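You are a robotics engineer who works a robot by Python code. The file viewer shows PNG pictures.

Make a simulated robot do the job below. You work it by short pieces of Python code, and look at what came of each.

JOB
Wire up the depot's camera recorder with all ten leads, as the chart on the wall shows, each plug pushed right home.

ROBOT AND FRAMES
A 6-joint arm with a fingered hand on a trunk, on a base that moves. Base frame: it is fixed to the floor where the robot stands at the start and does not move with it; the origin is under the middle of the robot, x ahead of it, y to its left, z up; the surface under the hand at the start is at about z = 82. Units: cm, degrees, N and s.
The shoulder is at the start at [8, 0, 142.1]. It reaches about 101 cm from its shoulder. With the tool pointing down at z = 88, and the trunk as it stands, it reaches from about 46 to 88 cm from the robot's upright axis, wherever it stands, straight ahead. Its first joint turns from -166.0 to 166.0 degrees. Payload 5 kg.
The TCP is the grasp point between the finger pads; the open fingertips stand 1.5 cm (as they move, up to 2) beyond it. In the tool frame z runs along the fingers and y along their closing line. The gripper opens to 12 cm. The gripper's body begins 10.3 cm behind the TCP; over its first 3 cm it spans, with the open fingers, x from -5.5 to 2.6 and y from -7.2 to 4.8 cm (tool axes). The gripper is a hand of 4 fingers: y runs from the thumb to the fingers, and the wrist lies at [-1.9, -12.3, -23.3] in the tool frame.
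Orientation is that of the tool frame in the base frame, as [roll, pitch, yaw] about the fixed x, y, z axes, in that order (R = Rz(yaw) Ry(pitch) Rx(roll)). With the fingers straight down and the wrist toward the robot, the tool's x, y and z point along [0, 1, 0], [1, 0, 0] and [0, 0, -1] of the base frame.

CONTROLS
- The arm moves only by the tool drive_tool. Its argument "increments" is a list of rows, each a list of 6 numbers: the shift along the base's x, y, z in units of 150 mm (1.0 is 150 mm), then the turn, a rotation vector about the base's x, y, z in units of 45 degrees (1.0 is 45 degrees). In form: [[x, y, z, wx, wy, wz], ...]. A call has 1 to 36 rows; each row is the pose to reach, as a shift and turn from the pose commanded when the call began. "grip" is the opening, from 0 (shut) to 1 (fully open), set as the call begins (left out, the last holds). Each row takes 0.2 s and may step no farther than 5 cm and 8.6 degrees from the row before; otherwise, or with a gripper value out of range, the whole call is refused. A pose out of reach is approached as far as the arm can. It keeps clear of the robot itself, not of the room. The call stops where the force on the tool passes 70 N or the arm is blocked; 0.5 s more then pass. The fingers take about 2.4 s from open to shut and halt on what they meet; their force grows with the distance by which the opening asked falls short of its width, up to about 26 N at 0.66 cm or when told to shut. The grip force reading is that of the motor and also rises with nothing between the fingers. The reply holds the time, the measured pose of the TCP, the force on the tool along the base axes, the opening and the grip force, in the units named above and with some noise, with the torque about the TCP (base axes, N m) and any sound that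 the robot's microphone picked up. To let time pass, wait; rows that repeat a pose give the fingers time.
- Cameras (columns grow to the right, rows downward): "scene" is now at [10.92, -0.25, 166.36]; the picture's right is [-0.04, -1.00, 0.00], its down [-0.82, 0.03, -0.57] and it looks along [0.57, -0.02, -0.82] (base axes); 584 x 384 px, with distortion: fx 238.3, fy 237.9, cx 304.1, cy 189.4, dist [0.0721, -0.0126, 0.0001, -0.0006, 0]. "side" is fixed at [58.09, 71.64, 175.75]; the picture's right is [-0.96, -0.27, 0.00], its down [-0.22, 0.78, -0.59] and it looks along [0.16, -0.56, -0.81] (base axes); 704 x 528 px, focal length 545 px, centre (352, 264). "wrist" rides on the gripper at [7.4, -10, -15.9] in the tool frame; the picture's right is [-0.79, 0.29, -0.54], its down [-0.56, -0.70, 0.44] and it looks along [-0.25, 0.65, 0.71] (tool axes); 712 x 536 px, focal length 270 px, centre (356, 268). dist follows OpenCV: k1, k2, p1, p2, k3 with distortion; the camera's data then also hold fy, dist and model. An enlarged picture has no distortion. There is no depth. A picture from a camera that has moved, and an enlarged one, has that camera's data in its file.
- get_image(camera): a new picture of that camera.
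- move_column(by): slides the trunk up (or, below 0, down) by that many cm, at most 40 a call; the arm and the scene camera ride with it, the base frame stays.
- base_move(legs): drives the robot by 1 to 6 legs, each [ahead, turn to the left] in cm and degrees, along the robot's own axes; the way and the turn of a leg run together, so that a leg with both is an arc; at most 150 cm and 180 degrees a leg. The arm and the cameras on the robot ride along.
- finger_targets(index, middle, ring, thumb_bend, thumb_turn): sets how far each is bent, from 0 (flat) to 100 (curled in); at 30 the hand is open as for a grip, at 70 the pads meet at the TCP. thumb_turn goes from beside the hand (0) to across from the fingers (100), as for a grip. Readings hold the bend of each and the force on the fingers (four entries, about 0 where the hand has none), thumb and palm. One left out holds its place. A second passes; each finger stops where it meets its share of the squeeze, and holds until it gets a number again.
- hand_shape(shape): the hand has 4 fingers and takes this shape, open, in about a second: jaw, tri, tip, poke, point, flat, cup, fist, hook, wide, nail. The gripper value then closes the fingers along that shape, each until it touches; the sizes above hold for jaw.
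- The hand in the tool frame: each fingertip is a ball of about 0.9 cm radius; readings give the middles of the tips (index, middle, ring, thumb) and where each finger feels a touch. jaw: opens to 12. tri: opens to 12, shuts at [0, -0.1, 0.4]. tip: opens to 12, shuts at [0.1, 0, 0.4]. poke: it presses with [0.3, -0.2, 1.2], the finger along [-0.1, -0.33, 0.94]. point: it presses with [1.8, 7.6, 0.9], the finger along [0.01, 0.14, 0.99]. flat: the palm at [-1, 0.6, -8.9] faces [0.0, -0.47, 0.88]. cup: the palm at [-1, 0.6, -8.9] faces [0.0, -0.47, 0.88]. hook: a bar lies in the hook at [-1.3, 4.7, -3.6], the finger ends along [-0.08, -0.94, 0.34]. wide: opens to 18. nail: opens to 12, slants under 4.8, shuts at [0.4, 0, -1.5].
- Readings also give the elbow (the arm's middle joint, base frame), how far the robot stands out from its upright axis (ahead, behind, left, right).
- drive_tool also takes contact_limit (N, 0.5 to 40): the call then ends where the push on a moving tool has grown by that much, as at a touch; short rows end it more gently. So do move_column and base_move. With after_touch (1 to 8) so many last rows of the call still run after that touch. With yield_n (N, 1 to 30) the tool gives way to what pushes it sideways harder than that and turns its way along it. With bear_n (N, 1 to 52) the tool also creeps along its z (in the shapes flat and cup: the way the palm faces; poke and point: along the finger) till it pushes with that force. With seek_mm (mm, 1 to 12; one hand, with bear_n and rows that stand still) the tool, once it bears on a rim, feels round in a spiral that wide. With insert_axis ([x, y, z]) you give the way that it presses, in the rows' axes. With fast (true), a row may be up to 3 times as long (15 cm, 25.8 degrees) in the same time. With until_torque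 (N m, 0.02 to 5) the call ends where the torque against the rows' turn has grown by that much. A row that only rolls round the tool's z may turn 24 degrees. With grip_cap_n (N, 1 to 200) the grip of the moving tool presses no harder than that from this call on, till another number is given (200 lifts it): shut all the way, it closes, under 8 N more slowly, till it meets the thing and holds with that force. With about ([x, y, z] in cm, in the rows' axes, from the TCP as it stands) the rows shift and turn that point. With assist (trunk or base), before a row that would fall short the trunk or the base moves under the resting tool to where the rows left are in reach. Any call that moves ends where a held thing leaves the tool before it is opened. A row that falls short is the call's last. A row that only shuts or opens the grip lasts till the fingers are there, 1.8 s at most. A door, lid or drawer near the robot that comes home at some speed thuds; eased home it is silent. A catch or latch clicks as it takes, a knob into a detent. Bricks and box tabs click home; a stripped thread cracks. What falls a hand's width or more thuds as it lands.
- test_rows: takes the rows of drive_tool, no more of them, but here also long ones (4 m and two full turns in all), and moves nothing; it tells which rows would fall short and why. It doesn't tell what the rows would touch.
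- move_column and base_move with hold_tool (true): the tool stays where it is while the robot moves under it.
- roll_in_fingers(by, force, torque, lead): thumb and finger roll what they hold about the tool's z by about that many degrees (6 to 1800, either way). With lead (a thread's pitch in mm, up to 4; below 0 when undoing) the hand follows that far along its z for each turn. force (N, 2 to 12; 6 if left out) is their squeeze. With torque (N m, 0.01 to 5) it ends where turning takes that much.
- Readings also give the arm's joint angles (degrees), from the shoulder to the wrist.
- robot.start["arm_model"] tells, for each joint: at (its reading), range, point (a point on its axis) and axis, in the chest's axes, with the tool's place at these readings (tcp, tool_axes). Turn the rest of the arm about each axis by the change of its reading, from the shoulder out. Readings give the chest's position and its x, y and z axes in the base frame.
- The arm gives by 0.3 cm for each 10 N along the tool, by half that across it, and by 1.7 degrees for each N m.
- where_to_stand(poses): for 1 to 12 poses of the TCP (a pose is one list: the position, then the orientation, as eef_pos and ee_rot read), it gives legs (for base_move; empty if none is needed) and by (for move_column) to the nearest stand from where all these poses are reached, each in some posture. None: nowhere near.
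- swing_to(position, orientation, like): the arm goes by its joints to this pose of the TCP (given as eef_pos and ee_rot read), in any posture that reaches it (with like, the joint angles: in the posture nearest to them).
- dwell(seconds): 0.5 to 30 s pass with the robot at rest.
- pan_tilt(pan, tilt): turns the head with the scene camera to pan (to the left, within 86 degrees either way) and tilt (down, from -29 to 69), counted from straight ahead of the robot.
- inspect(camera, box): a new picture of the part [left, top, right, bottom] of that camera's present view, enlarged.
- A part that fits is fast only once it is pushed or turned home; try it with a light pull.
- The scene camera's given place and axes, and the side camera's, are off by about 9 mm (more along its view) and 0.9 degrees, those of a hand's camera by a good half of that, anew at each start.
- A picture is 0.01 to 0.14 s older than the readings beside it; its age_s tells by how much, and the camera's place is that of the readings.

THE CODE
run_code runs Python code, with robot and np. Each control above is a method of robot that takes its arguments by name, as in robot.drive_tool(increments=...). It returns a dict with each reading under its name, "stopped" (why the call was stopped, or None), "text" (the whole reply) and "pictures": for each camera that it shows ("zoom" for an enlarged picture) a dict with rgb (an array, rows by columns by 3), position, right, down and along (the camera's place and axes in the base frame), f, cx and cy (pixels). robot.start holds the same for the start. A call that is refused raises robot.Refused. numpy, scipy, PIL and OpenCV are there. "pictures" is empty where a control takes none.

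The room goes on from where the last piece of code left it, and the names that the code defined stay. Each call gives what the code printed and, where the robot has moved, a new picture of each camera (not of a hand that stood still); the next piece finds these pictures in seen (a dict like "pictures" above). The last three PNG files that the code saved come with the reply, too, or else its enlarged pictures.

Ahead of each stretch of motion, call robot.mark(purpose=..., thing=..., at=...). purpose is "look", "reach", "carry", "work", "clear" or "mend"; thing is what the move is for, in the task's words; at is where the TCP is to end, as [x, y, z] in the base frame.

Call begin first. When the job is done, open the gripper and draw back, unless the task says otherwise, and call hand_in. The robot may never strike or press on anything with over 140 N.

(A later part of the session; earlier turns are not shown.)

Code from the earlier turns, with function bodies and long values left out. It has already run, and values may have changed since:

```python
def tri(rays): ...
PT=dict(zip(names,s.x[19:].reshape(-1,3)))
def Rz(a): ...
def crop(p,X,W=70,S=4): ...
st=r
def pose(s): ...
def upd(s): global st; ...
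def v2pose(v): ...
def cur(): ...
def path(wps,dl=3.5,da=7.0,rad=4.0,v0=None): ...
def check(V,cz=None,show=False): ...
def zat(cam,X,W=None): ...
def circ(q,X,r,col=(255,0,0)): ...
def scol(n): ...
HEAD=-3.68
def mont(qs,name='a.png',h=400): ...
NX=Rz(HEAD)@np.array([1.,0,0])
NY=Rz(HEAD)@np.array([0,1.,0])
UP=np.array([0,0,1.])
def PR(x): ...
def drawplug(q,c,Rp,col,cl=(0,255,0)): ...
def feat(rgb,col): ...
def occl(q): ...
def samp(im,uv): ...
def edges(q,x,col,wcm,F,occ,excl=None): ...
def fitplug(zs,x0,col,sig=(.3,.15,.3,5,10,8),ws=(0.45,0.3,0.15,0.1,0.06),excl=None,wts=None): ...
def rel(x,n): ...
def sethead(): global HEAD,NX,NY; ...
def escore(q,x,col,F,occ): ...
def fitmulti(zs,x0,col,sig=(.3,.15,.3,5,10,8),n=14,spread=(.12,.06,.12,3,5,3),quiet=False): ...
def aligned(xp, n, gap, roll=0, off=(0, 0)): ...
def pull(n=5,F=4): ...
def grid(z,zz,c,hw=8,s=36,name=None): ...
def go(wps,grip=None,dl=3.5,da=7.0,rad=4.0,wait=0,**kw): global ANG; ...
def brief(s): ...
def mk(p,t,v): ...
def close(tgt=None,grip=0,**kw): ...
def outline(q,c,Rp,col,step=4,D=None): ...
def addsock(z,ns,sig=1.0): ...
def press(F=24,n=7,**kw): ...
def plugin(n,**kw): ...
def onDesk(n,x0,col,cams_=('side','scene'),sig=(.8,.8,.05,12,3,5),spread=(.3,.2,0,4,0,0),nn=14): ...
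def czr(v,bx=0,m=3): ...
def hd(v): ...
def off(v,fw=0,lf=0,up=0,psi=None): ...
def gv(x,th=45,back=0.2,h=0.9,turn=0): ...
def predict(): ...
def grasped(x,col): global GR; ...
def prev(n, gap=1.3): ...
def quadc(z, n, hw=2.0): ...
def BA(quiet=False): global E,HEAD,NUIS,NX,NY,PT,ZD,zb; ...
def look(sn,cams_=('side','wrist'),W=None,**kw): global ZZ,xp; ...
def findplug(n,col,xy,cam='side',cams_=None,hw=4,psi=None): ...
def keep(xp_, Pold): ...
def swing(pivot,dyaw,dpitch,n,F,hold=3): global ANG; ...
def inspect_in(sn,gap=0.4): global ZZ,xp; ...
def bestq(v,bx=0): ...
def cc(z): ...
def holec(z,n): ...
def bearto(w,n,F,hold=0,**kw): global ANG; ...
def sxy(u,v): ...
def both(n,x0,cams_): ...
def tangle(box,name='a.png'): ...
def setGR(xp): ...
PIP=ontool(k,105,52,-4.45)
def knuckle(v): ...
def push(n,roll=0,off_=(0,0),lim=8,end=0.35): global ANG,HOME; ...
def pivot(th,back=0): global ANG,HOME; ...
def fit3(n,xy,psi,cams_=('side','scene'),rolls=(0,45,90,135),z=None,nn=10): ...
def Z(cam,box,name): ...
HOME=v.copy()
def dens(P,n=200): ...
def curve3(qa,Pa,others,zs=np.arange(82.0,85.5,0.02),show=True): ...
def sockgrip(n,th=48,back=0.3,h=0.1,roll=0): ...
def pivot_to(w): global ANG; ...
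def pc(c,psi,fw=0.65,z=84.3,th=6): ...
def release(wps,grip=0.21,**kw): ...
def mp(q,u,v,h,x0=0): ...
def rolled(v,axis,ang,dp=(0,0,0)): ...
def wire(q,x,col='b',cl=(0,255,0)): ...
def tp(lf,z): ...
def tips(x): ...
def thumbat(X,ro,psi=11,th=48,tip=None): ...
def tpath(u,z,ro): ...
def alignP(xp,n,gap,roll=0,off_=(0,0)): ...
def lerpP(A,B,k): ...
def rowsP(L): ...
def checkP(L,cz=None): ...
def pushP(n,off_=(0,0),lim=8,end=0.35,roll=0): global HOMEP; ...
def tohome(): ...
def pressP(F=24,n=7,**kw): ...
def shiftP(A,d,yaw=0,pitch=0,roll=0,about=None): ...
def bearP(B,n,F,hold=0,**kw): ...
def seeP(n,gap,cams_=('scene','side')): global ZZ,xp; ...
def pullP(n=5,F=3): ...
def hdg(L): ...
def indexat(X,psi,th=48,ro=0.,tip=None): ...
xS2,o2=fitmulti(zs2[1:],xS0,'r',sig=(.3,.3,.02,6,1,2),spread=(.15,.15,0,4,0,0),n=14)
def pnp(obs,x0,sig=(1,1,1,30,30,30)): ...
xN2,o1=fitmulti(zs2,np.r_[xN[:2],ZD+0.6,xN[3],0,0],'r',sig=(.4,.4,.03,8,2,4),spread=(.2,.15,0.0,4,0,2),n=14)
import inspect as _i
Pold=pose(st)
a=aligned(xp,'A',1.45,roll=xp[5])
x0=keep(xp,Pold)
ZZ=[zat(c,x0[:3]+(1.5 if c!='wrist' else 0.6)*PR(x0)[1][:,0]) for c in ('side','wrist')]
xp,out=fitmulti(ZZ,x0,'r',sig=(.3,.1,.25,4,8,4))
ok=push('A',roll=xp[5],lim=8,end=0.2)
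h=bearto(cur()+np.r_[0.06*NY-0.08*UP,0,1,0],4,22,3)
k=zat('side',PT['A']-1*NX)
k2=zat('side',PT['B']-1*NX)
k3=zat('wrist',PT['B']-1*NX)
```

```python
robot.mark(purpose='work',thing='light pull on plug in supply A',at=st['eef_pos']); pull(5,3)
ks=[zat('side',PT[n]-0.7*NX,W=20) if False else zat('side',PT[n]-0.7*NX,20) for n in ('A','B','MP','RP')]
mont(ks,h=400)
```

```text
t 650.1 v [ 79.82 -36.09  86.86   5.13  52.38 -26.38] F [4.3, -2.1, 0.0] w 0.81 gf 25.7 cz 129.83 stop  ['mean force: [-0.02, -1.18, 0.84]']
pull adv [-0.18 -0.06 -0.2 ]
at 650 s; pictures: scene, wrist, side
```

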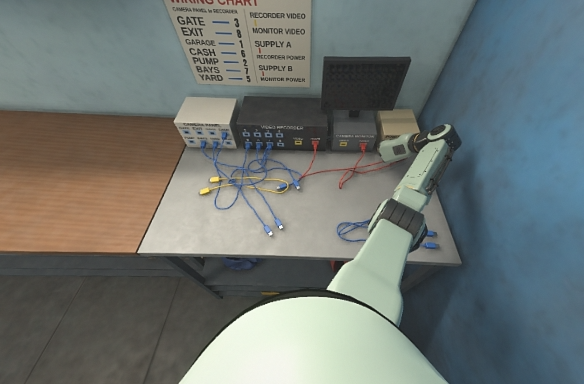

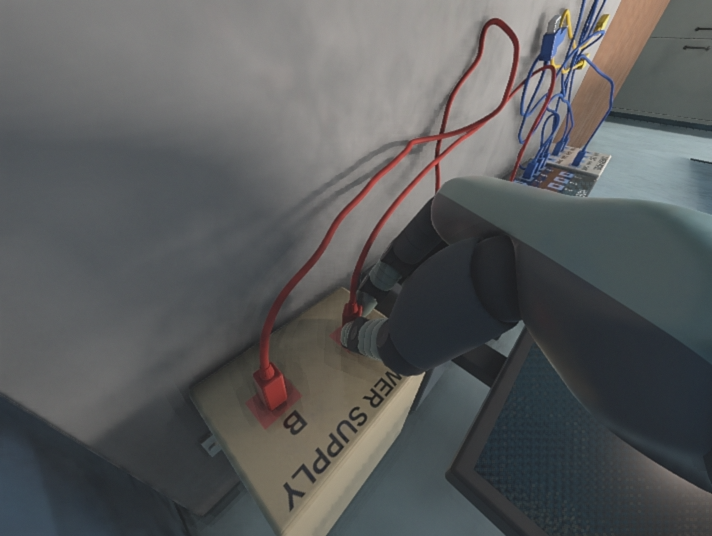

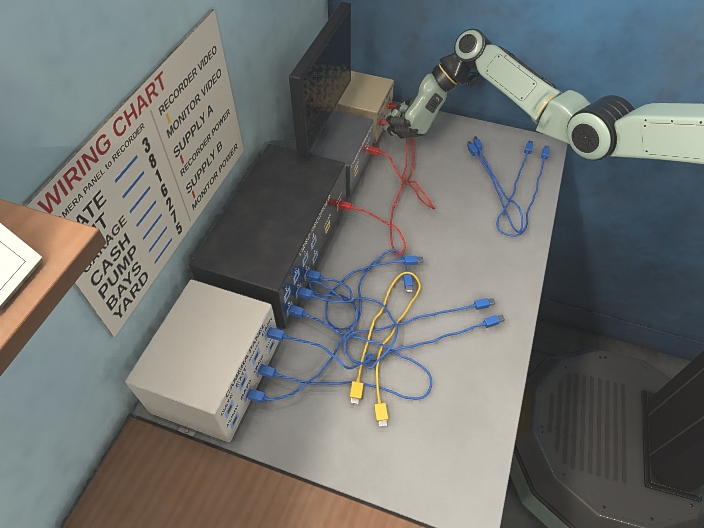

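```python
ks=[zat('side',PT[n]-0.7*NX) for n in ('A','B','MP','RP')]
ks=[cc(k,PT[n]-0.7*NX,110) if False else k for k,n in zip(ks,('A','B','MP','RP'))]
print(ks[0]['rgb'].shape)
```

```text
(528, 704, 3)
at 650 s; pictures: 1566_zoom.png, 1568_zoom.png, 1570_zoom.png
```

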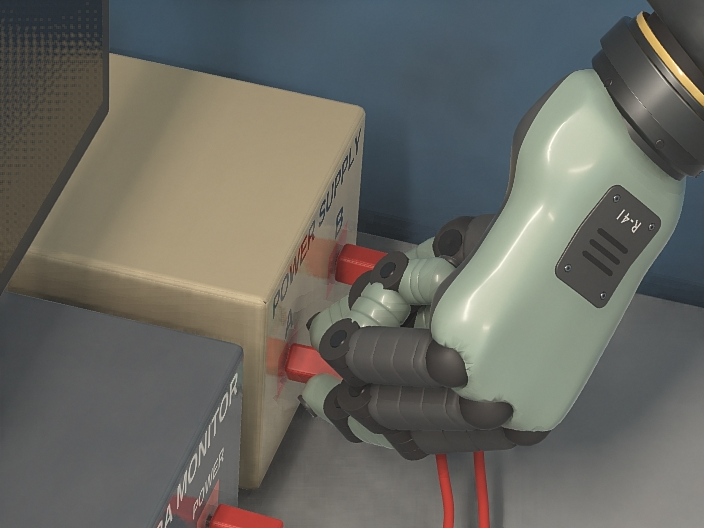

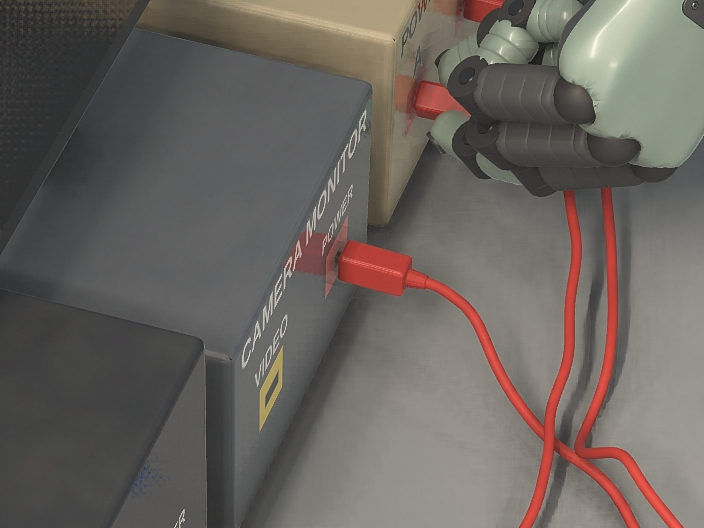

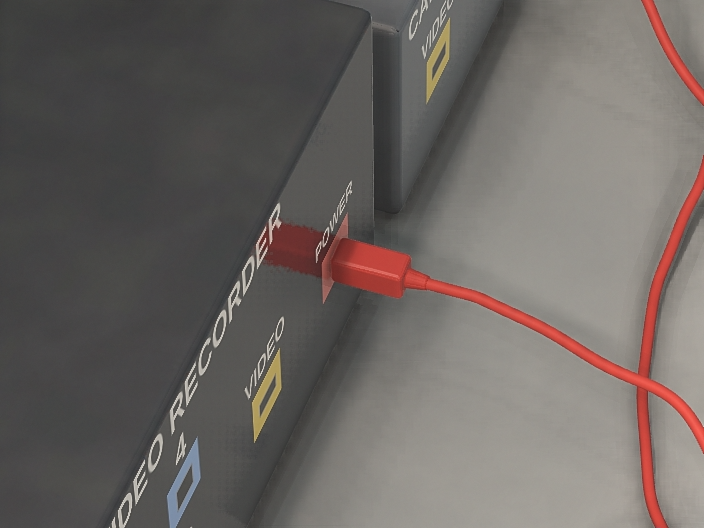

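```python
qs=[crop(cc(k),PT[n]-0.7*NX,55,4) for k,n in zip(ks,('A','B','MP','RP'))]
mont(qs,'b.png',h=400)
```

```text
at 650 s; pictures: b.png
```

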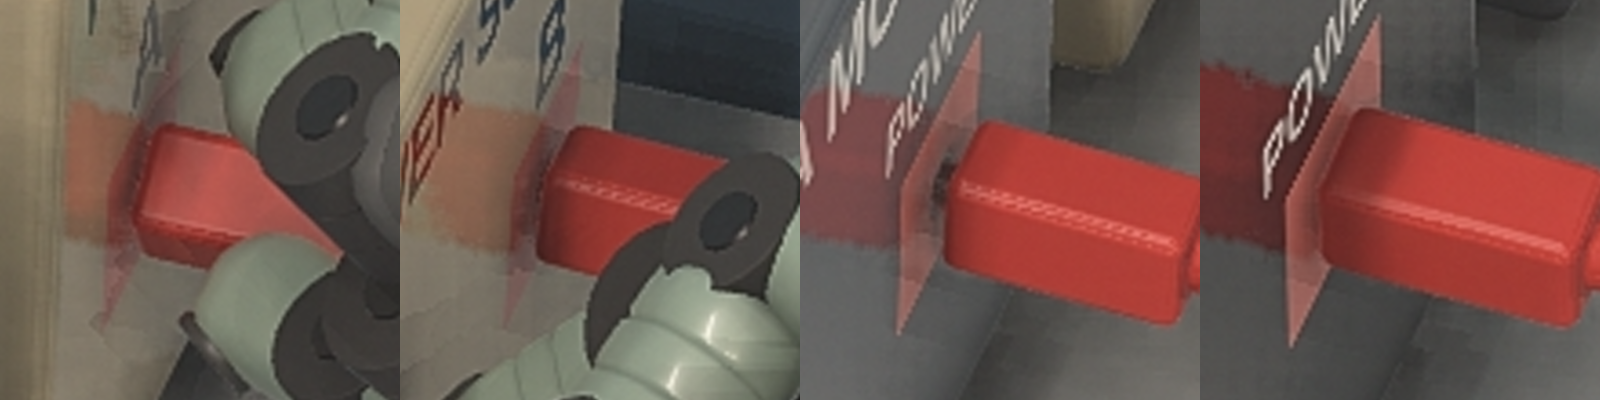

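```python
def gapfit(sn,cams_=('side',),roll=0,gap=0.1,name='a.png'):
    x0=np.r_[PT[sn]-(1.4+gap)*NX,HEAD,0,roll]; col=scol(sn)
    ZZ_=[zat(c,x0[:3]) for c in cams_]
    x,out=fitmulti(ZZ_,x0,col,sig=(.5,.05,.05,3,3,25),n=24,spread=(.2,.03,.03,1,1,20)); rel(x,sn); return x,out
o=[]
for n,c in (('B',('side','wrist')),('MP',('side',)),('RP',('side',))):
    x,out=gapfit(n,c,roll=-30); o+=out
mont(o,'b.png',h=360)
```

```text
plug [ 79.53 -43.11  86.55  -5.63   1.64   0.2 ] sd [0.01 0.01 0.01 0.41 0.89 1.33] [43, 79] scores [104, 104, 104, 104, 104]
B tip rel [0.79 0.01 0.06] body front rel [-0.16  0.04  0.03] ang [-2.   1.6  0.2]
plug [ 80.52 -25.65  86.55  -4.52   2.33 -90.64] sd [0.02 0.06 0.05 1.94 1.86 7.86] [107] scores [110, 110, 110, 110, 109]
MP tip rel [0.67 0.02 0.09] body front rel [-0.28  0.03  0.05] ang [ -0.9   2.3 -90.6]
plug [82.02 -6.28 87.08 -4.46 -0.2   2.72] sd [0.02 0.03 0.04 1.57 1.81 5.96] [111] scores [101, 101, 101, 101, 101]
RP tip rel [ 0.92 -0.03 -0.  ] body front rel [-0.03 -0.02 -0.  ] ang [-0.8 -0.2  2.7]
at 650 s; pictures: b.png
```

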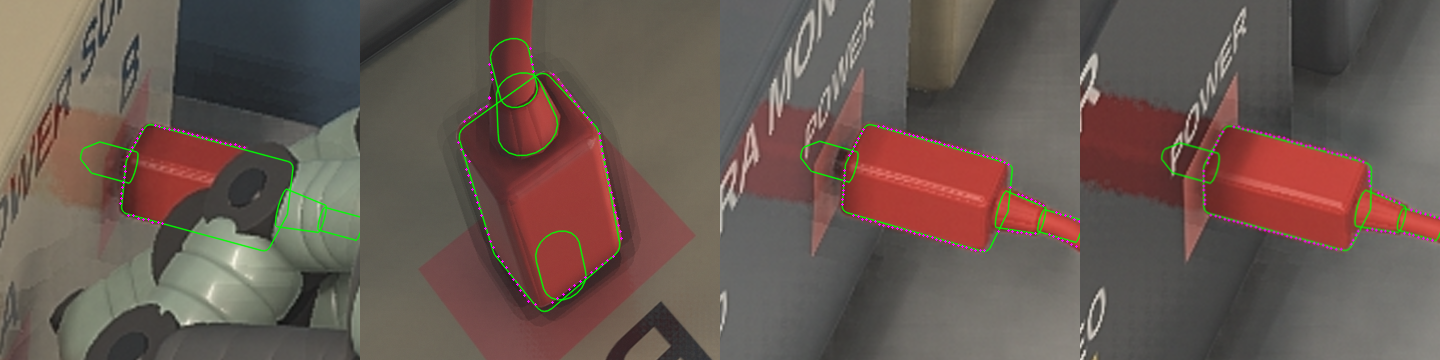

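```python
x,out=gapfit('A',('side','wrist'),roll=-20); mont(out,'b.png',h=400)
```

```text
plug [ 80.06 -36.2   86.55  -4.98   2.13 -29.32] sd [0.01 0.01 0.01 0.94 0.73 1.21] [36, 48] scores [76, 76, 75, 75, 75]
A tip rel [ 0.88 -0.03  0.07] body front rel [-0.07 -0.01  0.04] ang [ -1.3   2.1 -29.3]
at 650 s; pictures: b.png
```

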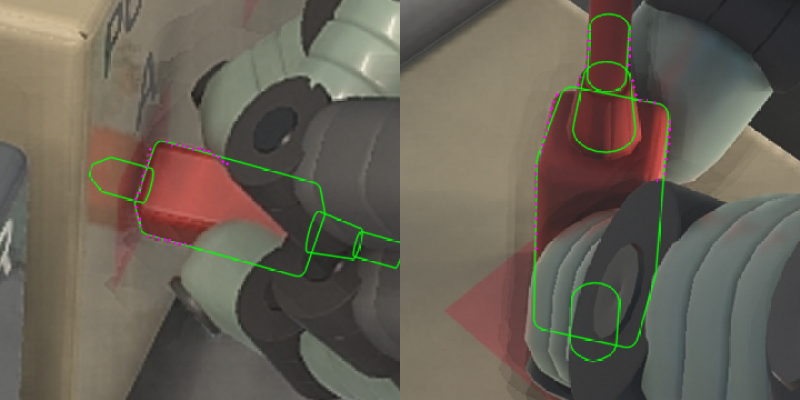

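```python
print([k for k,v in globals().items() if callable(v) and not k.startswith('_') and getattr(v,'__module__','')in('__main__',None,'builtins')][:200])
def wr(v):
    P_,R_=v2pose(v); return (P_+R_@[-1.9,-12.3,-23.3]).round(1),(P_+R_@[7.4,-10,-15.9]).round(1),(P_+R_@[-3.6,2.5,0]).round(1)
print(wr(cur()))
for r in (-26,-35,-45,-55):
    v=sockgrip('B',th=48,roll=r); print(r,wr(v),czr(v))
for r in (0,-26):
    v=sockgrip('MP',th=48,roll=r); print(r,wr(v),czr(v))
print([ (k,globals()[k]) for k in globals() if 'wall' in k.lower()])
```

```text
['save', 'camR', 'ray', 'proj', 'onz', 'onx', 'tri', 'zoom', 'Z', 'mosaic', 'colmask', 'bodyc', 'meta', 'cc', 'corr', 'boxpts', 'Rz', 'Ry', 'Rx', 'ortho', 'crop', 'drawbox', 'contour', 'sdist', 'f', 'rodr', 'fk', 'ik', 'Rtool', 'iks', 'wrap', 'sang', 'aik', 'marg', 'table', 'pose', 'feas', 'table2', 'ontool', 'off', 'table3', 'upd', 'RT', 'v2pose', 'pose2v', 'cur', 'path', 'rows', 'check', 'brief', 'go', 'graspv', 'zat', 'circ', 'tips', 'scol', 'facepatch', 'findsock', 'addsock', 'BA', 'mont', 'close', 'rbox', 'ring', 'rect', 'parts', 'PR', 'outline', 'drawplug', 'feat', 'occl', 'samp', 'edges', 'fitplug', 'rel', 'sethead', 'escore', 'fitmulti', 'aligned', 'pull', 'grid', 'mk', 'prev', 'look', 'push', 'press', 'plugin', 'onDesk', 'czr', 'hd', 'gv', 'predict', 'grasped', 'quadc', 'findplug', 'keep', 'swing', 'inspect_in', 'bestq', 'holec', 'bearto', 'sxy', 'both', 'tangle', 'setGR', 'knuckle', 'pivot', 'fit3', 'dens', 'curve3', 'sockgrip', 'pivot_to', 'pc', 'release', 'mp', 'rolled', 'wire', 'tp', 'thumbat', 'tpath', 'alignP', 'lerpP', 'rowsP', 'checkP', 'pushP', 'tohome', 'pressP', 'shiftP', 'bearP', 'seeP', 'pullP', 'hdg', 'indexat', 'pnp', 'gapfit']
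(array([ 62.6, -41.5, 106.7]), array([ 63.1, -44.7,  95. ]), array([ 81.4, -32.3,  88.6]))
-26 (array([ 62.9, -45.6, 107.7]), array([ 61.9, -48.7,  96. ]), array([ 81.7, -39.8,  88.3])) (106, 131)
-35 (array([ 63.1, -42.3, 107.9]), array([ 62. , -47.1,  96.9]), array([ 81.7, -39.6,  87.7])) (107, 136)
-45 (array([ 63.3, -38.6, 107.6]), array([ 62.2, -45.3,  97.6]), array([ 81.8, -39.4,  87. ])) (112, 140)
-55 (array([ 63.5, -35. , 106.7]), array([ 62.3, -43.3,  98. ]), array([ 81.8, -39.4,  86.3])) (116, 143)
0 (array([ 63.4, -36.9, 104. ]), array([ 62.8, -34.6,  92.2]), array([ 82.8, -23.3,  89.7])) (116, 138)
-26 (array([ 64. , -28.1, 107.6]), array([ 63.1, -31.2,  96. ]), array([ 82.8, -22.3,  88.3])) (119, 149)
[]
at 650 s; pictures: none, as the robot has not moved
```

```python
vB=sockgrip('B',th=48,back=0.55,h=0.05,roll=-40); vB[3]-=3
v=cur(); up=lambda r:np.r_[np.sin(np.radians(-r))*NY+np.cos(np.radians(r))*UP,0,0,0]; BK=np.r_[-NX,0,0,0]
w1=v+2.8*up(-26)+1.4*BK; w2=(v+vB)/2+np.r_[4.3*UP+1.7*NY,0,0,0]+2.0*BK; w3=vB+3.0*up(-40)+1.4*BK
mk('reach','red plug in supply B',vB)
go([w1,w2,w3,vB],grip=0.21,wait=3,rad=1.5,dl=2.0,contact_limit=4)
upd(robot.dwell(seconds=0.5)); xB=np.r_[PT['B']-1.56*NX,HEAD,0,0]; tips(xB)
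mont([crop(cc(zat('side',PT['B']-1.4*NX)),PT['B']-1.4*NX,130,2),crop(cc(zat('wrist',PT['B']-1.4*NX)),PT['B']-1.4*NX,250,1)],'b.png')
```

```text
rows 12 margin 8.4 elbow z 104 max dq 7.0 end [  36.   50.   49.   24.  -70. -152.]
t 658.1 v [ 79.07 -43.25  86.57  -5.86  47.71 -40.03] F [0.3, 0.3, 0.2] w 2.53 gf 0.1 cz 129.73 stop  []
index [-0.41  1.62 -1.47] thumb [-0.52 -1.68  1.47] [0.0, 0.0, 0.1, 0.1, 0.1, 0.1]
at 659 s; pictures: scene, wrist, side, b.png
```

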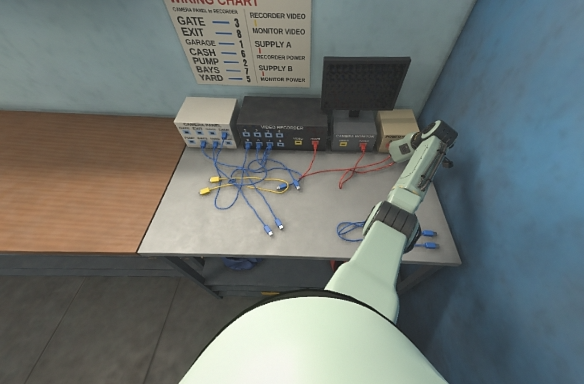

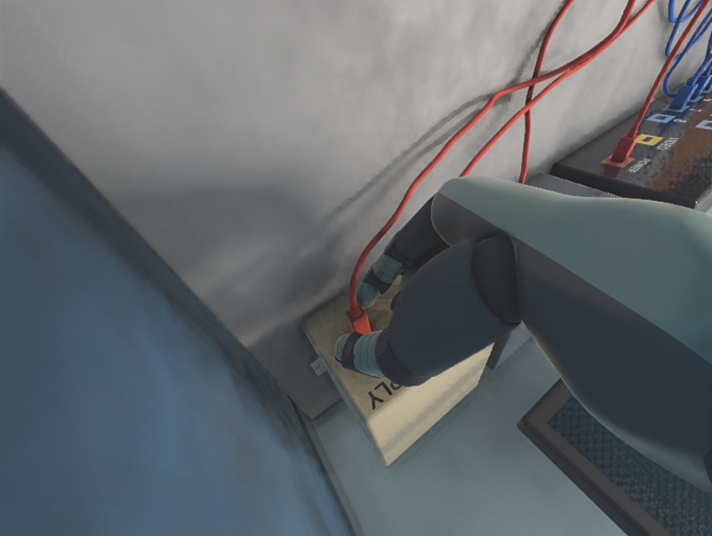

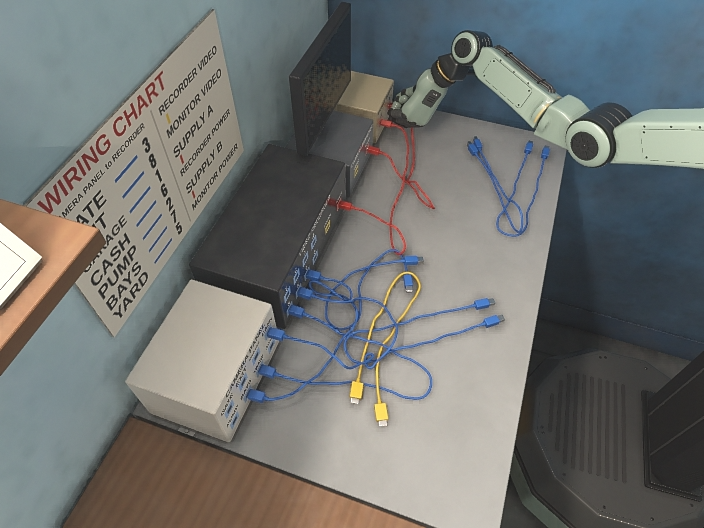

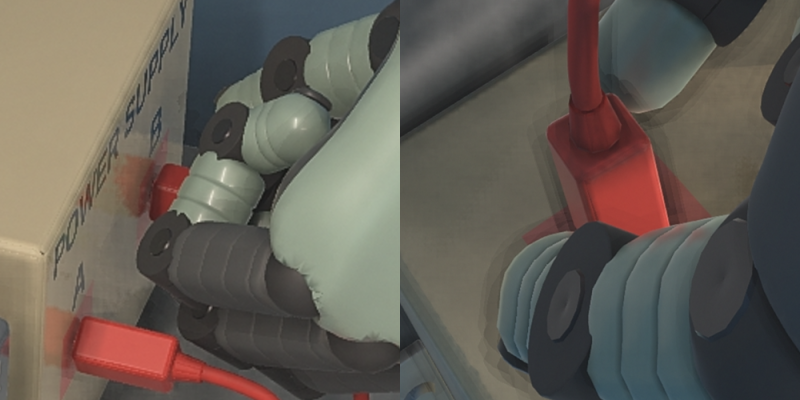

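```python
close(); HOME=cur()+np.r_[0.16*NX,0,0,0]
mk('work','press red plug home in supply B',HOME); press(18,5)
x,out=gapfit('B',('side','wrist'),roll=-30); x2,out2=gapfit('A',('side',),roll=-30); mont(out+out2,'b.png',h=400)
```

```text
t 660.1 v [ 79.12 -43.2   86.62  -5.93  47.81 -39.97] F [-0.6, 1.3, 1.2] w 1.02 gf 13.4 cz 129.73 stop  ['mean force: [0.19, 0.13, -0.01]']
[14.0, 0.0, 0.0, 0.0, 13.0, 0.0] [0.36, 1.63, 0.52] [-0.01, -1.56, 0.37]
t 661.5 v [ 79.63 -43.26  86.55  -5.64  47.25 -39.87] F [-13.3, 3.2, -0.2] w 1.16 gf 25.8 cz 129.76 stop  ['mean force: [-10.07, 2.77, 0.51]']
to home [ 0.35 -0.03 -0.07] [25.0, 0.0, 0.0, 0.0, 24.5, 0.0]
plug [ 79.66 -43.16  86.57  -5.23   3.48 -52.51] sd [0.04 0.02 0.02 0.86 1.41 1.79] [6, 42] scores [36, 36, 35, 35, 35]
B tip rel [ 0.92 -0.01  0.15] body front rel [-0.03  0.01  0.09] ang [ -1.6   3.5 -52.5]
plug [ 80.08 -36.22  86.55  -4.41   0.26 -24.24] sd [0.01 0.04 0.03 2.   1.7  1.44] [105] scores [98, 98, 98, 98, 98]
A tip rel [ 0.9  -0.02  0.  ] body front rel [-0.05 -0.01 -0.  ] ang [ -0.8   0.3 -24.2]
at 661 s; pictures: scene, wrist, side, b.png
```

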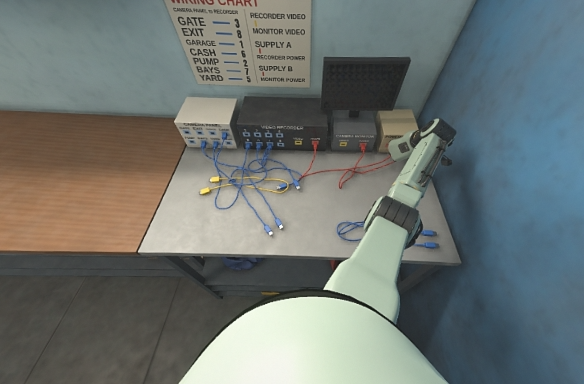

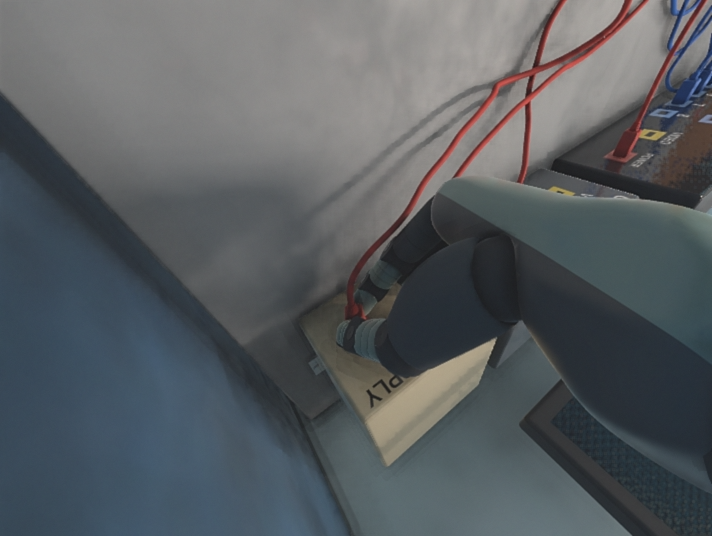

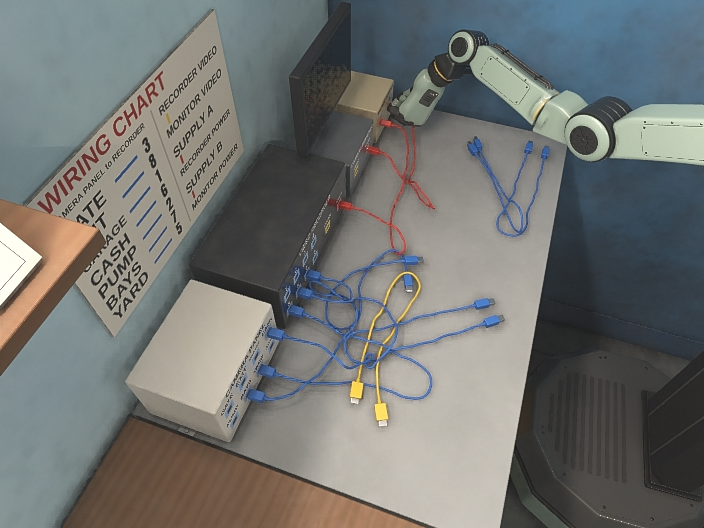

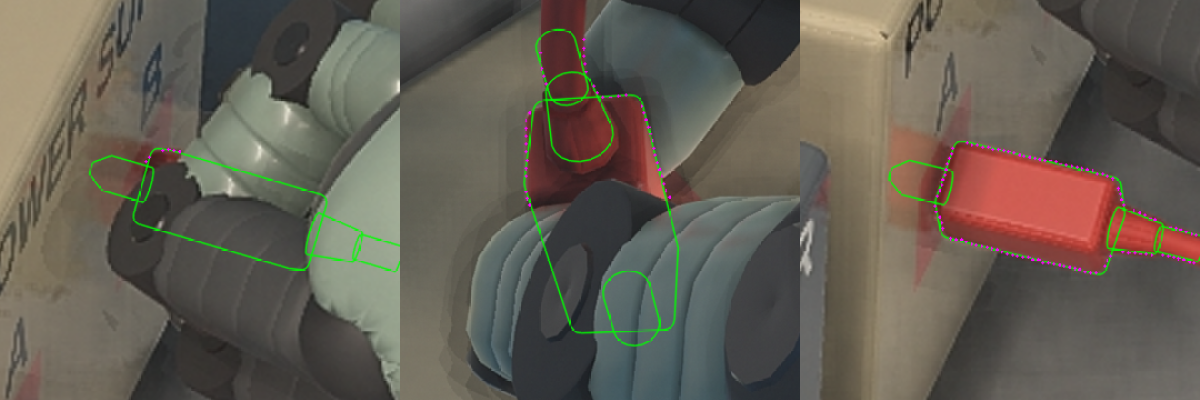

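```python
p1=Z('side',[290,230,450,350],'t1.png'); p2=Z('side',[240,230,520,440],'t2.png'); p3=Z('scene',[190,130,330,222],'t3.png')
```

```text
at 661 s; pictures: t1.png, t2.png, t3.png
```

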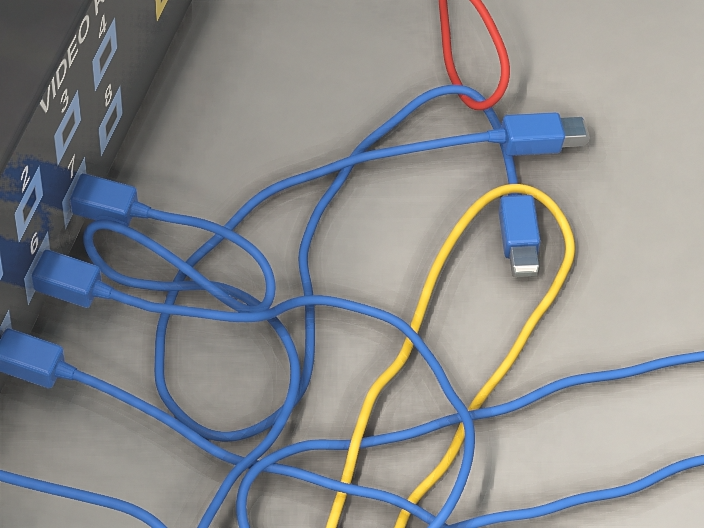

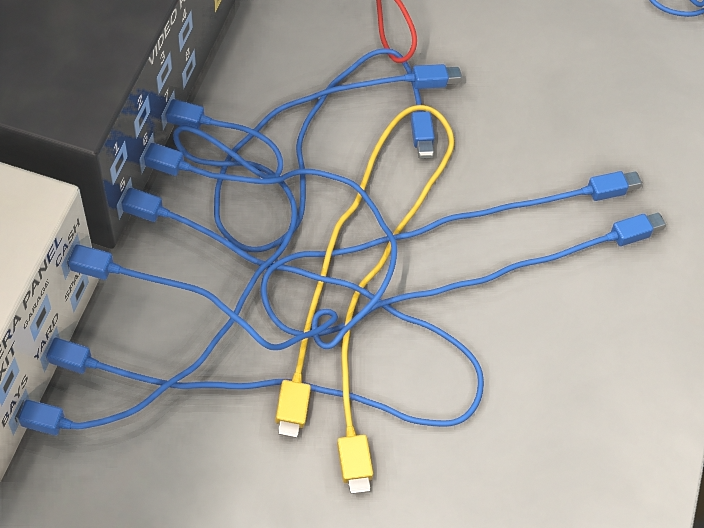

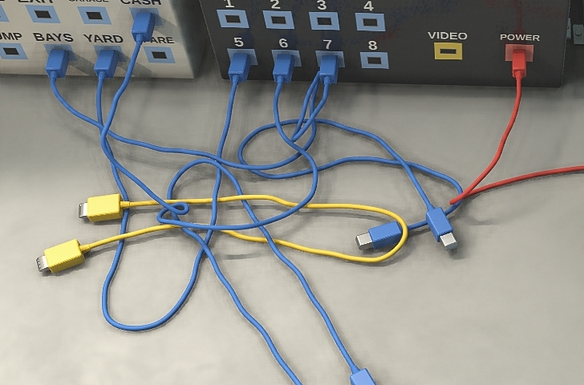

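```python
p1=Z('side',[325,295,442,383],'t1.png'); p2=Z('side',[320,340,437,428],'t2.png'); p3=Z('scene',[198,150,295,214],'t3.png')
```

```text
at 661 s; pictures: t1.png, t2.png, t3.png
```

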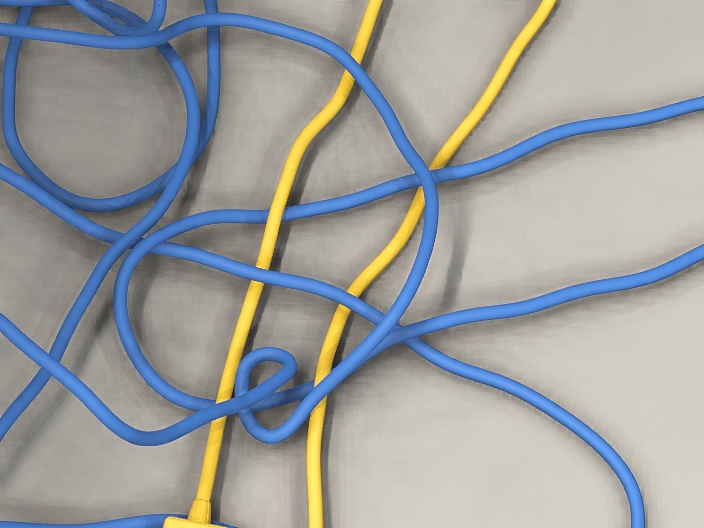

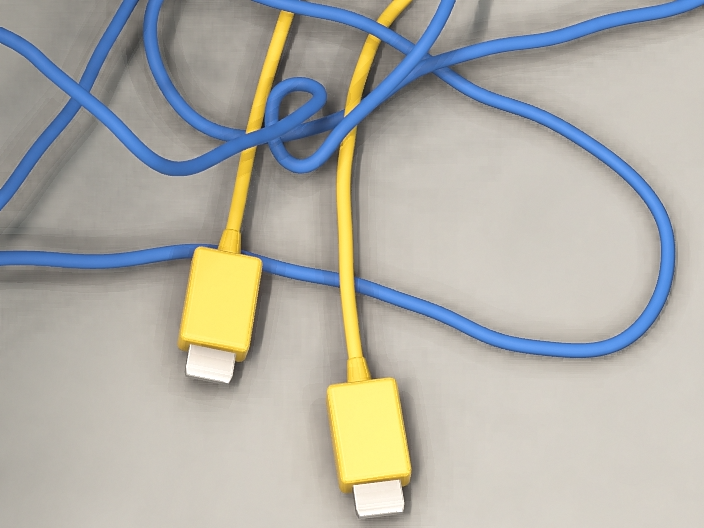

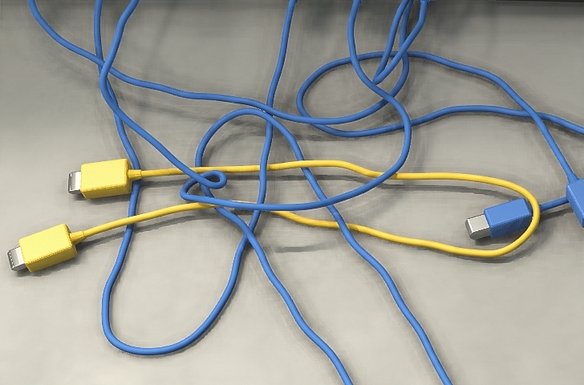

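```python
import time; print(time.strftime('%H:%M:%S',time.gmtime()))
xa,oa=findplug('B1a','b',(64,3),cams_=('side','scene'),hw=2.5)
xb,ob=findplug('B1b','b',(63,10),cams_=('side','scene'),hw=2.5)
y1,o1=findplug('Y1','y',(66,35),cams_=('side','scene'),hw=2.5)
y2,o2=findplug('Y2','y',(61,37),cams_=('side','scene'),hw=2.5)
mont(oa+ob,'a.png',h=330); mont(o1+o2,'b.png',h=330)
for n,x in (('a',xa),('b',xb),('y1',y1),('y2',y2)):
    print(n,x.round(1),[(t,czr(gv(x,48,0.45,0.97,t))) for t in (-17,0,17)],'A',czr(gv(x,-48,0.45,0.97)))
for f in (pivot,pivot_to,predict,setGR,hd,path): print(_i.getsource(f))
```

```text
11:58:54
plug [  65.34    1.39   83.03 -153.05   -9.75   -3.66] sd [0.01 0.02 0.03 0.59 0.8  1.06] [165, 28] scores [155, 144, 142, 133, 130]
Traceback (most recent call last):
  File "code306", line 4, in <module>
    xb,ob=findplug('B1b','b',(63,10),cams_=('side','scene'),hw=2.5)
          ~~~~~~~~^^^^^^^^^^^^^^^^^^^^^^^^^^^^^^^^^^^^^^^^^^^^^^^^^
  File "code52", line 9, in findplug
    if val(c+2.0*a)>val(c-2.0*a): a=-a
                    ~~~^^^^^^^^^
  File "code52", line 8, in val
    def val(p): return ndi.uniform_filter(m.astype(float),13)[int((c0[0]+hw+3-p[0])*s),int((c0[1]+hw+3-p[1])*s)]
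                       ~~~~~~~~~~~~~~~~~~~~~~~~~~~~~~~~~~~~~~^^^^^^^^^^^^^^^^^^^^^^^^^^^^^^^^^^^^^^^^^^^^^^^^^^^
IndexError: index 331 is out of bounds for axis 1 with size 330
at 661 s; pictures: 1608_zoom.png, 1610_zoom.png, 1612_zoom.png
```

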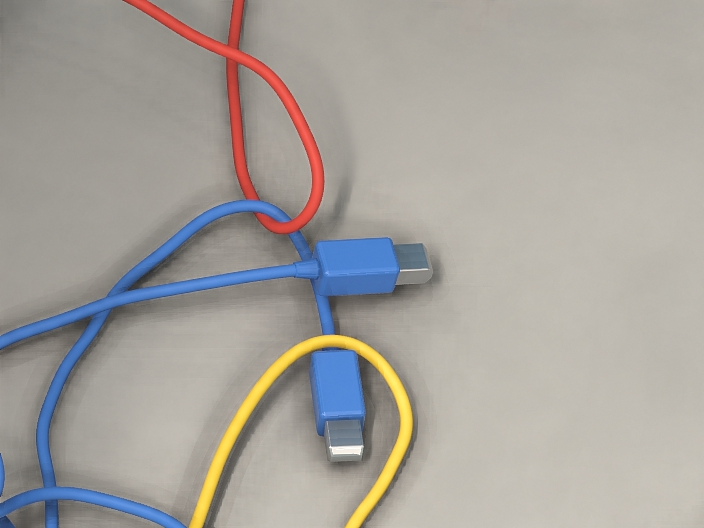

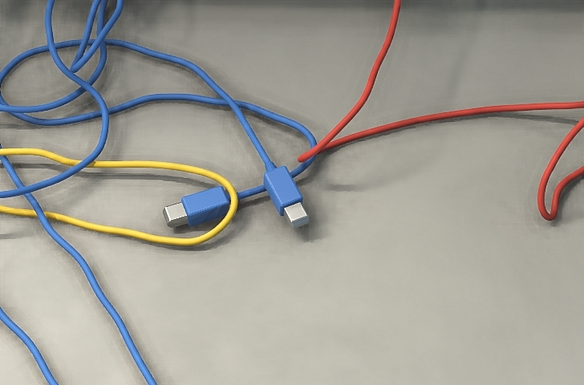

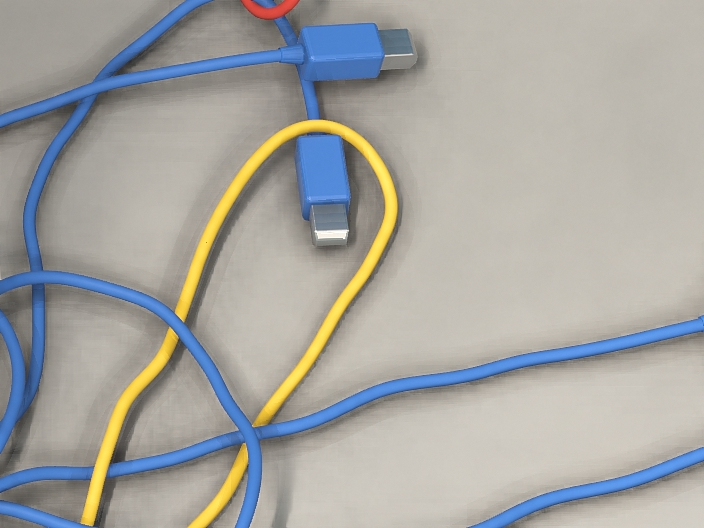

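```python
xb,ob=findplug('B1b','b',(65,7),cams_=('side','scene'),hw=3)
y1,o1=findplug('Y1','y',(68,32),cams_=('side','scene'),hw=5)
y2,o2=findplug('Y2','y',(62,36),cams_=('side','scene'),hw=4)
mont(oa+ob,'a.png',h=330); mont(o1+o2,'b.png',h=330)
for n,x in (('a',xa),('b',xb),('y1',y1),('y2',y2)):
    print(n,x.round(1),[(t,czr(gv(x,48,0.45,0.97,t))) for t in (-17,0,17)],'A',czr(gv(x,-48,0.45,0.97)))
```

```text
plug [ 64.82   6.38  82.76 108.93  -3.59   3.61] sd [0.01 0.02 0.02 0.27 0.63 0.7 ] [119, 74] scores [191, 191, 191, 190, 190]
plug [68.61 32.49 82.74 96.18 -5.21 -9.32] sd [0.01 0.01 0.02 0.26 0.71 0.99] [139, 90] scores [213, 212, 207, 206, 206]
plug [ 63.37  35.2   82.62 113.4   -1.47  -2.84] sd [0.01 0.01 0.01 0.25 0.55 1.09] [134, 93] scores [235, 234, 228, 227, 227]
a [  65.3    1.4   83.  -153.    -9.8   -3.7] [(-17, None), (0, (128, 128)), (17, (127, 138))] A None
b [ 64.8   6.4  82.8 108.9  -3.6   3.6] [(-17, None), (0, None), (17, None)] A (129, 149)
y1 [68.6 32.5 82.7 96.2 -5.2 -9.3] [(-17, (120, 123)), (0, None), (17, None)] A (130, 151)
y2 [ 63.4  35.2  82.6 113.4  -1.5  -2.8] [(-17, None), (0, None), (17, None)] A (129, 150)
at 661 s; pictures: a.png, b.png
```

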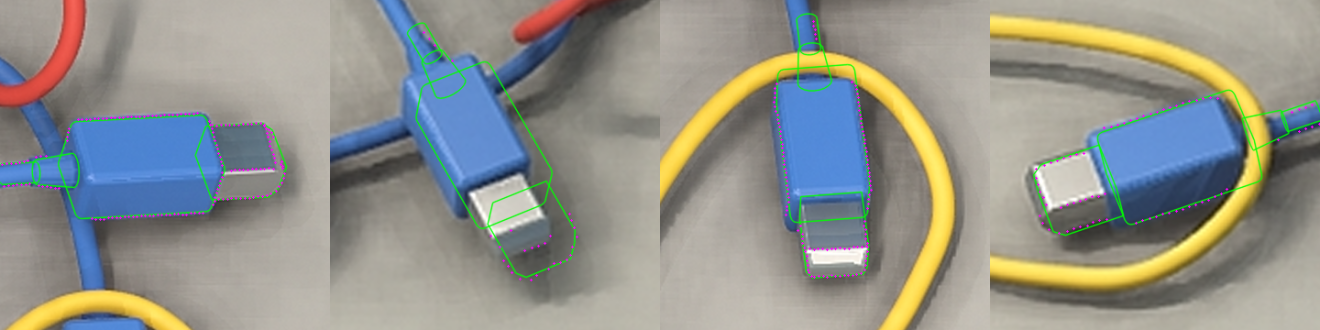

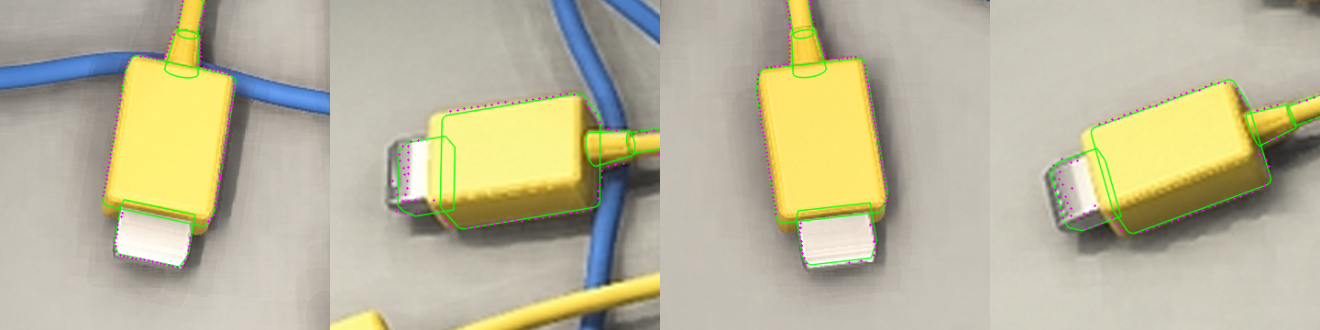

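```python
print(PIP)
for th in (-48,-55,-62,-70): 
    v=np.r_[PT['RV']-1.85*NX+0.3*UP,HEAD-180,th,0]; print(th,round(knuckle(v),2),czr(v),czr(np.r_[PT['MV']-1.85*NX+0.3*UP,HEAD-180,th,0]),czr(np.r_[PT['1']-1.85*NX+0.3*UP,HEAD-180,th,0]))
for t in (0,6,10): print(t,czr(gv(xa,42,0.3,1.1,t)),wr(gv(xa,42,0.3,1.1,t)))
g=gv(xa,42,0.3,1.1,6); pre=off(g,-2.0,0,4.5)
v=cur(); w1=v+2.8*up(-40)+1.6*BK; w2=np.r_[72,-34,96,-25,44,-20]; w3=np.r_[68,-8,96,-110,42,0]
V=path([w1,w2,w3,pre]); check(V,show=True)
```

```text
[-4.45   1.629 -3.734]
-48 7.29 (126, 149) (128, 152) (115, 139)
-55 7.1 (128, 147) (129, 150) (118, 139)
-62 6.84 (129, 144) (130, 146) (120, 136)
-70 6.45 (129, 145) (131, 148) (122, 131)
0 (132, 134) (array([ 72.9,  19. , 102.2]), array([75.7, 17.9, 90.5]), array([64.6, -1.8, 86. ]))
6 (131, 137) (array([ 71. ,  19.7, 102.2]), array([73.9, 18.8, 90.5]), array([64.9, -1.9, 86. ]))
10 (130, 139) (array([ 69.7,  20. , 102.2]), array([72.7, 19.4, 90.5]), array([65.2, -1.9, 86. ]))
rows 25 margin 0.2 elbow z 95 max dq 10.0 end [ -18.   50.   46.  -53. -115.   45.]
[[  35.   50.   50.   24.  -72. -152.]
 [  35.   47.   60.   24.  -78. -146.]
 [  34.   44.   69.   24.  -84. -136.]
 [  34.   42.   76.   25.  -88. -127.]
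 [  34.   40.   83.   25.  -90. -118.]
 [  32.   38.   89.   24.  -91. -109.]
 [  30.   35.   94.   21.  -91. -100.]
 [  27.   33.   98.   16.  -90.  -91.]
 [  24.   32.  101.   10.  -89.  -83.]
 [  21.   30.  103.    4.  -88.  -75.]
 [  17.   29.  105.   -2.  -88.  -66.]
 [  13.   28.  106.   -9.  -88.  -58.]
 [   9.   28.  106.  -16.  -88.  -50.]
 [   5.   28.  106.  -23.  -89.  -41.]
 [   2.   28.  105.  -30.  -90.  -33.]
 [  -2.   29.  103.  -36.  -92.  -26.]
 [  -5.   30.  100.  -42.  -95.  -18.]
 [  -9.   31.   97.  -48.  -97.  -10.]
 [ -11.   33.   91.  -52. -100.   -2.]
 [ -13.   36.   85.  -56. -104.    6.]
 [ -15.   38.   77.  -57. -107.   15.]
 [ -16.   42.   68.  -57. -110.   24.]
 [ -17.   45.   58.  -56. -113.   34.]
 [ -17.   49.   50.  -54. -114.   41.]
 [ -18.   50.   46.  -53. -115.   45.]]
at 661 s; pictures: none, as the robot has not moved
```

```python
del src
v=cur(); w1=v+2.8*up(-40)+1.6*BK
mk('clear','red plug in supply B',w1); go([w1],grip=0.21,wait=3,dl=2)
g=gv(xa,42,0.3,1.1,7); pre=off(g,-2.0,0,4.5)
mk('reach','blue lead plug for GARAGE',pre)
upd(robot.move_column(by=4.5)); brief(st)
w2=np.r_[72,-32,97,-28,44,-20]; w3=np.r_[68,-8,96,-110,42,0]
go([w2,w3,pre],grip=0.2)
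upd(robot.dwell(seconds=0.5))
xa,out=onDesk('B1a',xa,'b',('side','wrist'),sig=(.5,.5,.3,6,8,8),spread=(.2,.2,.1,3,4,3)); mont(out,'a.png',h=400)
```

```text
rows 7 margin 18.3 elbow z 105 max dq 5.0 end [  35.   48.   57.   23.  -76. -150.]
t 664.8 v [ 78.73 -41.32  88.72  -6.    47.92 -39.91] F [-0.1, 0.4, 0.0] w 2.67 gf 0.1 cz 129.79 stop  []
t 665.9 v [ 78.68 -41.33  93.19  -6.    47.92 -39.91] F [-0.7, 0.0, 0.0] w 2.66 gf 0.2 cz 134.16 stop  []
rows 24 margin 4.7 elbow z 99 max dq 11.0 end [ -18.   50.   40.  -51. -110.   50.]
t 671.1 v [  67.24    2.65   87.82 -146.17   42.1    -0.07] F [0.7, -0.2, 0.1] w 2.07 gf 0.0 cz 134.15 stop  []
plug [  65.57    1.86   83.6  -154.59   -6.91    0.77] sd [0.02 0.04 0.03 0.46 0.37 0.99] [9, 133] scores [132, 131, 129, 128, 127]
at 672 s; pictures: scene, wrist, side, a.png
```

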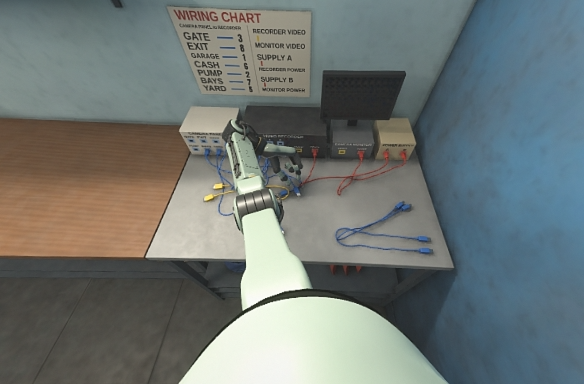

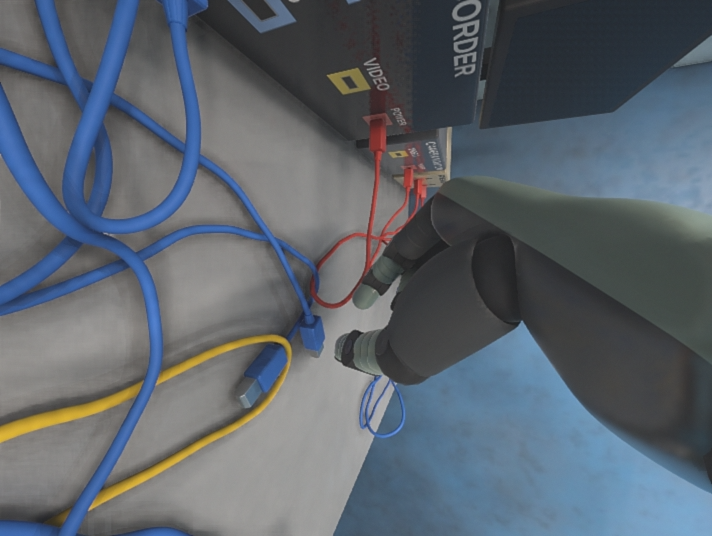

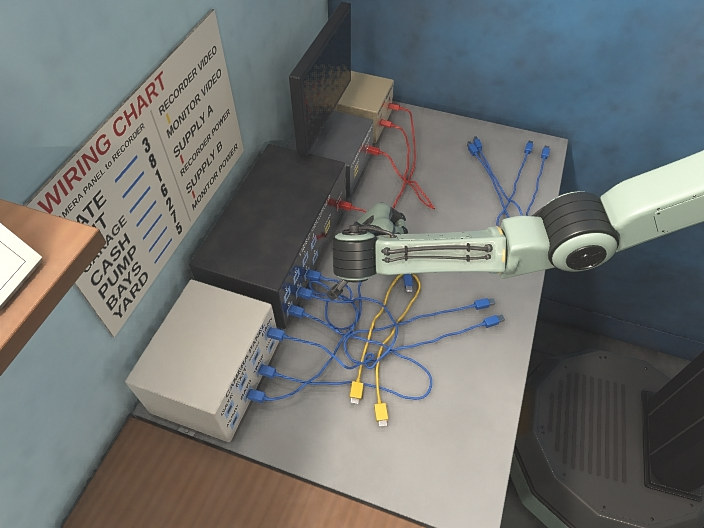

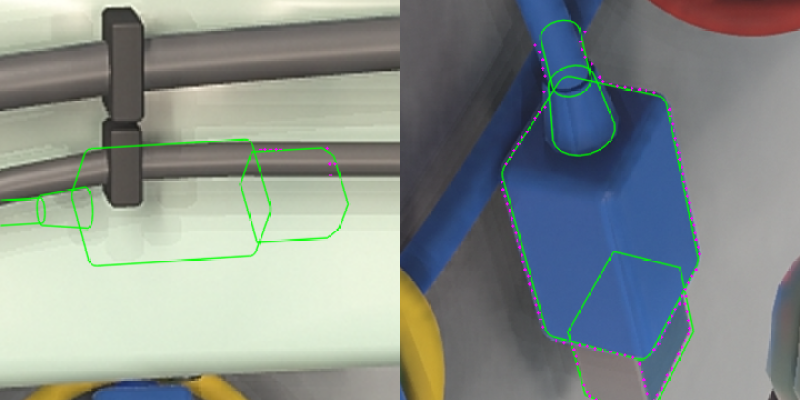

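```python
ps=oa[0]['position']; pw=out[1]['position']; u=lambda a:a/np.linalg.norm(a)
r1=(ps,u(np.array([65.34,1.39,83.03])-ps)); r2=(pw,u(xa[:3]-pw)); print(tri([r1,r2]))
```

```text
(array([65.359,  1.57 , 83.358]), [np.float64(0.06760370529218784), np.float64(0.06760370529219496)])
at 672 s; pictures: none, as the robot has not moved
```

```python
xa[:3]=[65.38,1.60,83.38]
g=gv(xa,42,0.25,1.38,7); mk('reach','blue lead plug for GARAGE',g)
go([off(g,-0.2,0,2.0),g],dl=1.5,rad=1,contact_limit=3); upd(robot.dwell(seconds=0.5))
x,out=onDesk('B1a',xa,'b',('wrist',),sig=(.2,.15,.15,6,8,8),spread=(.1,.1,.1,3,4,3)); tips(x); mont(out+[zat('wrist',xa[:3],200)],'a.png',h=400)
```

```text
rows 6 margin 4.6 elbow z 109 max dq 2.0 end [ -18.   47.   37.  -49. -108.   55.]
t 674.1 v [  65.59    1.7    83.65 -147.57   41.6     0.15] F [0.6, -0.1, 1.6] w 2.48 gf 0.1 cz 134.15 stop  []
plug [  65.41    1.63   83.16 -153.14   -9.56   -4.63] sd [0.09 0.16 0.07 5.6  2.29 1.72] [36] scores [33, 32, 32, 32, 31]
index [-0.41  2.09  0.33] thumb [ 0.05 -2.26  0.55] [0.0, 0.0, 0.0, 0.1, 0.0, 0.1]
at 675 s; pictures: scene, wrist, side, a.png
```

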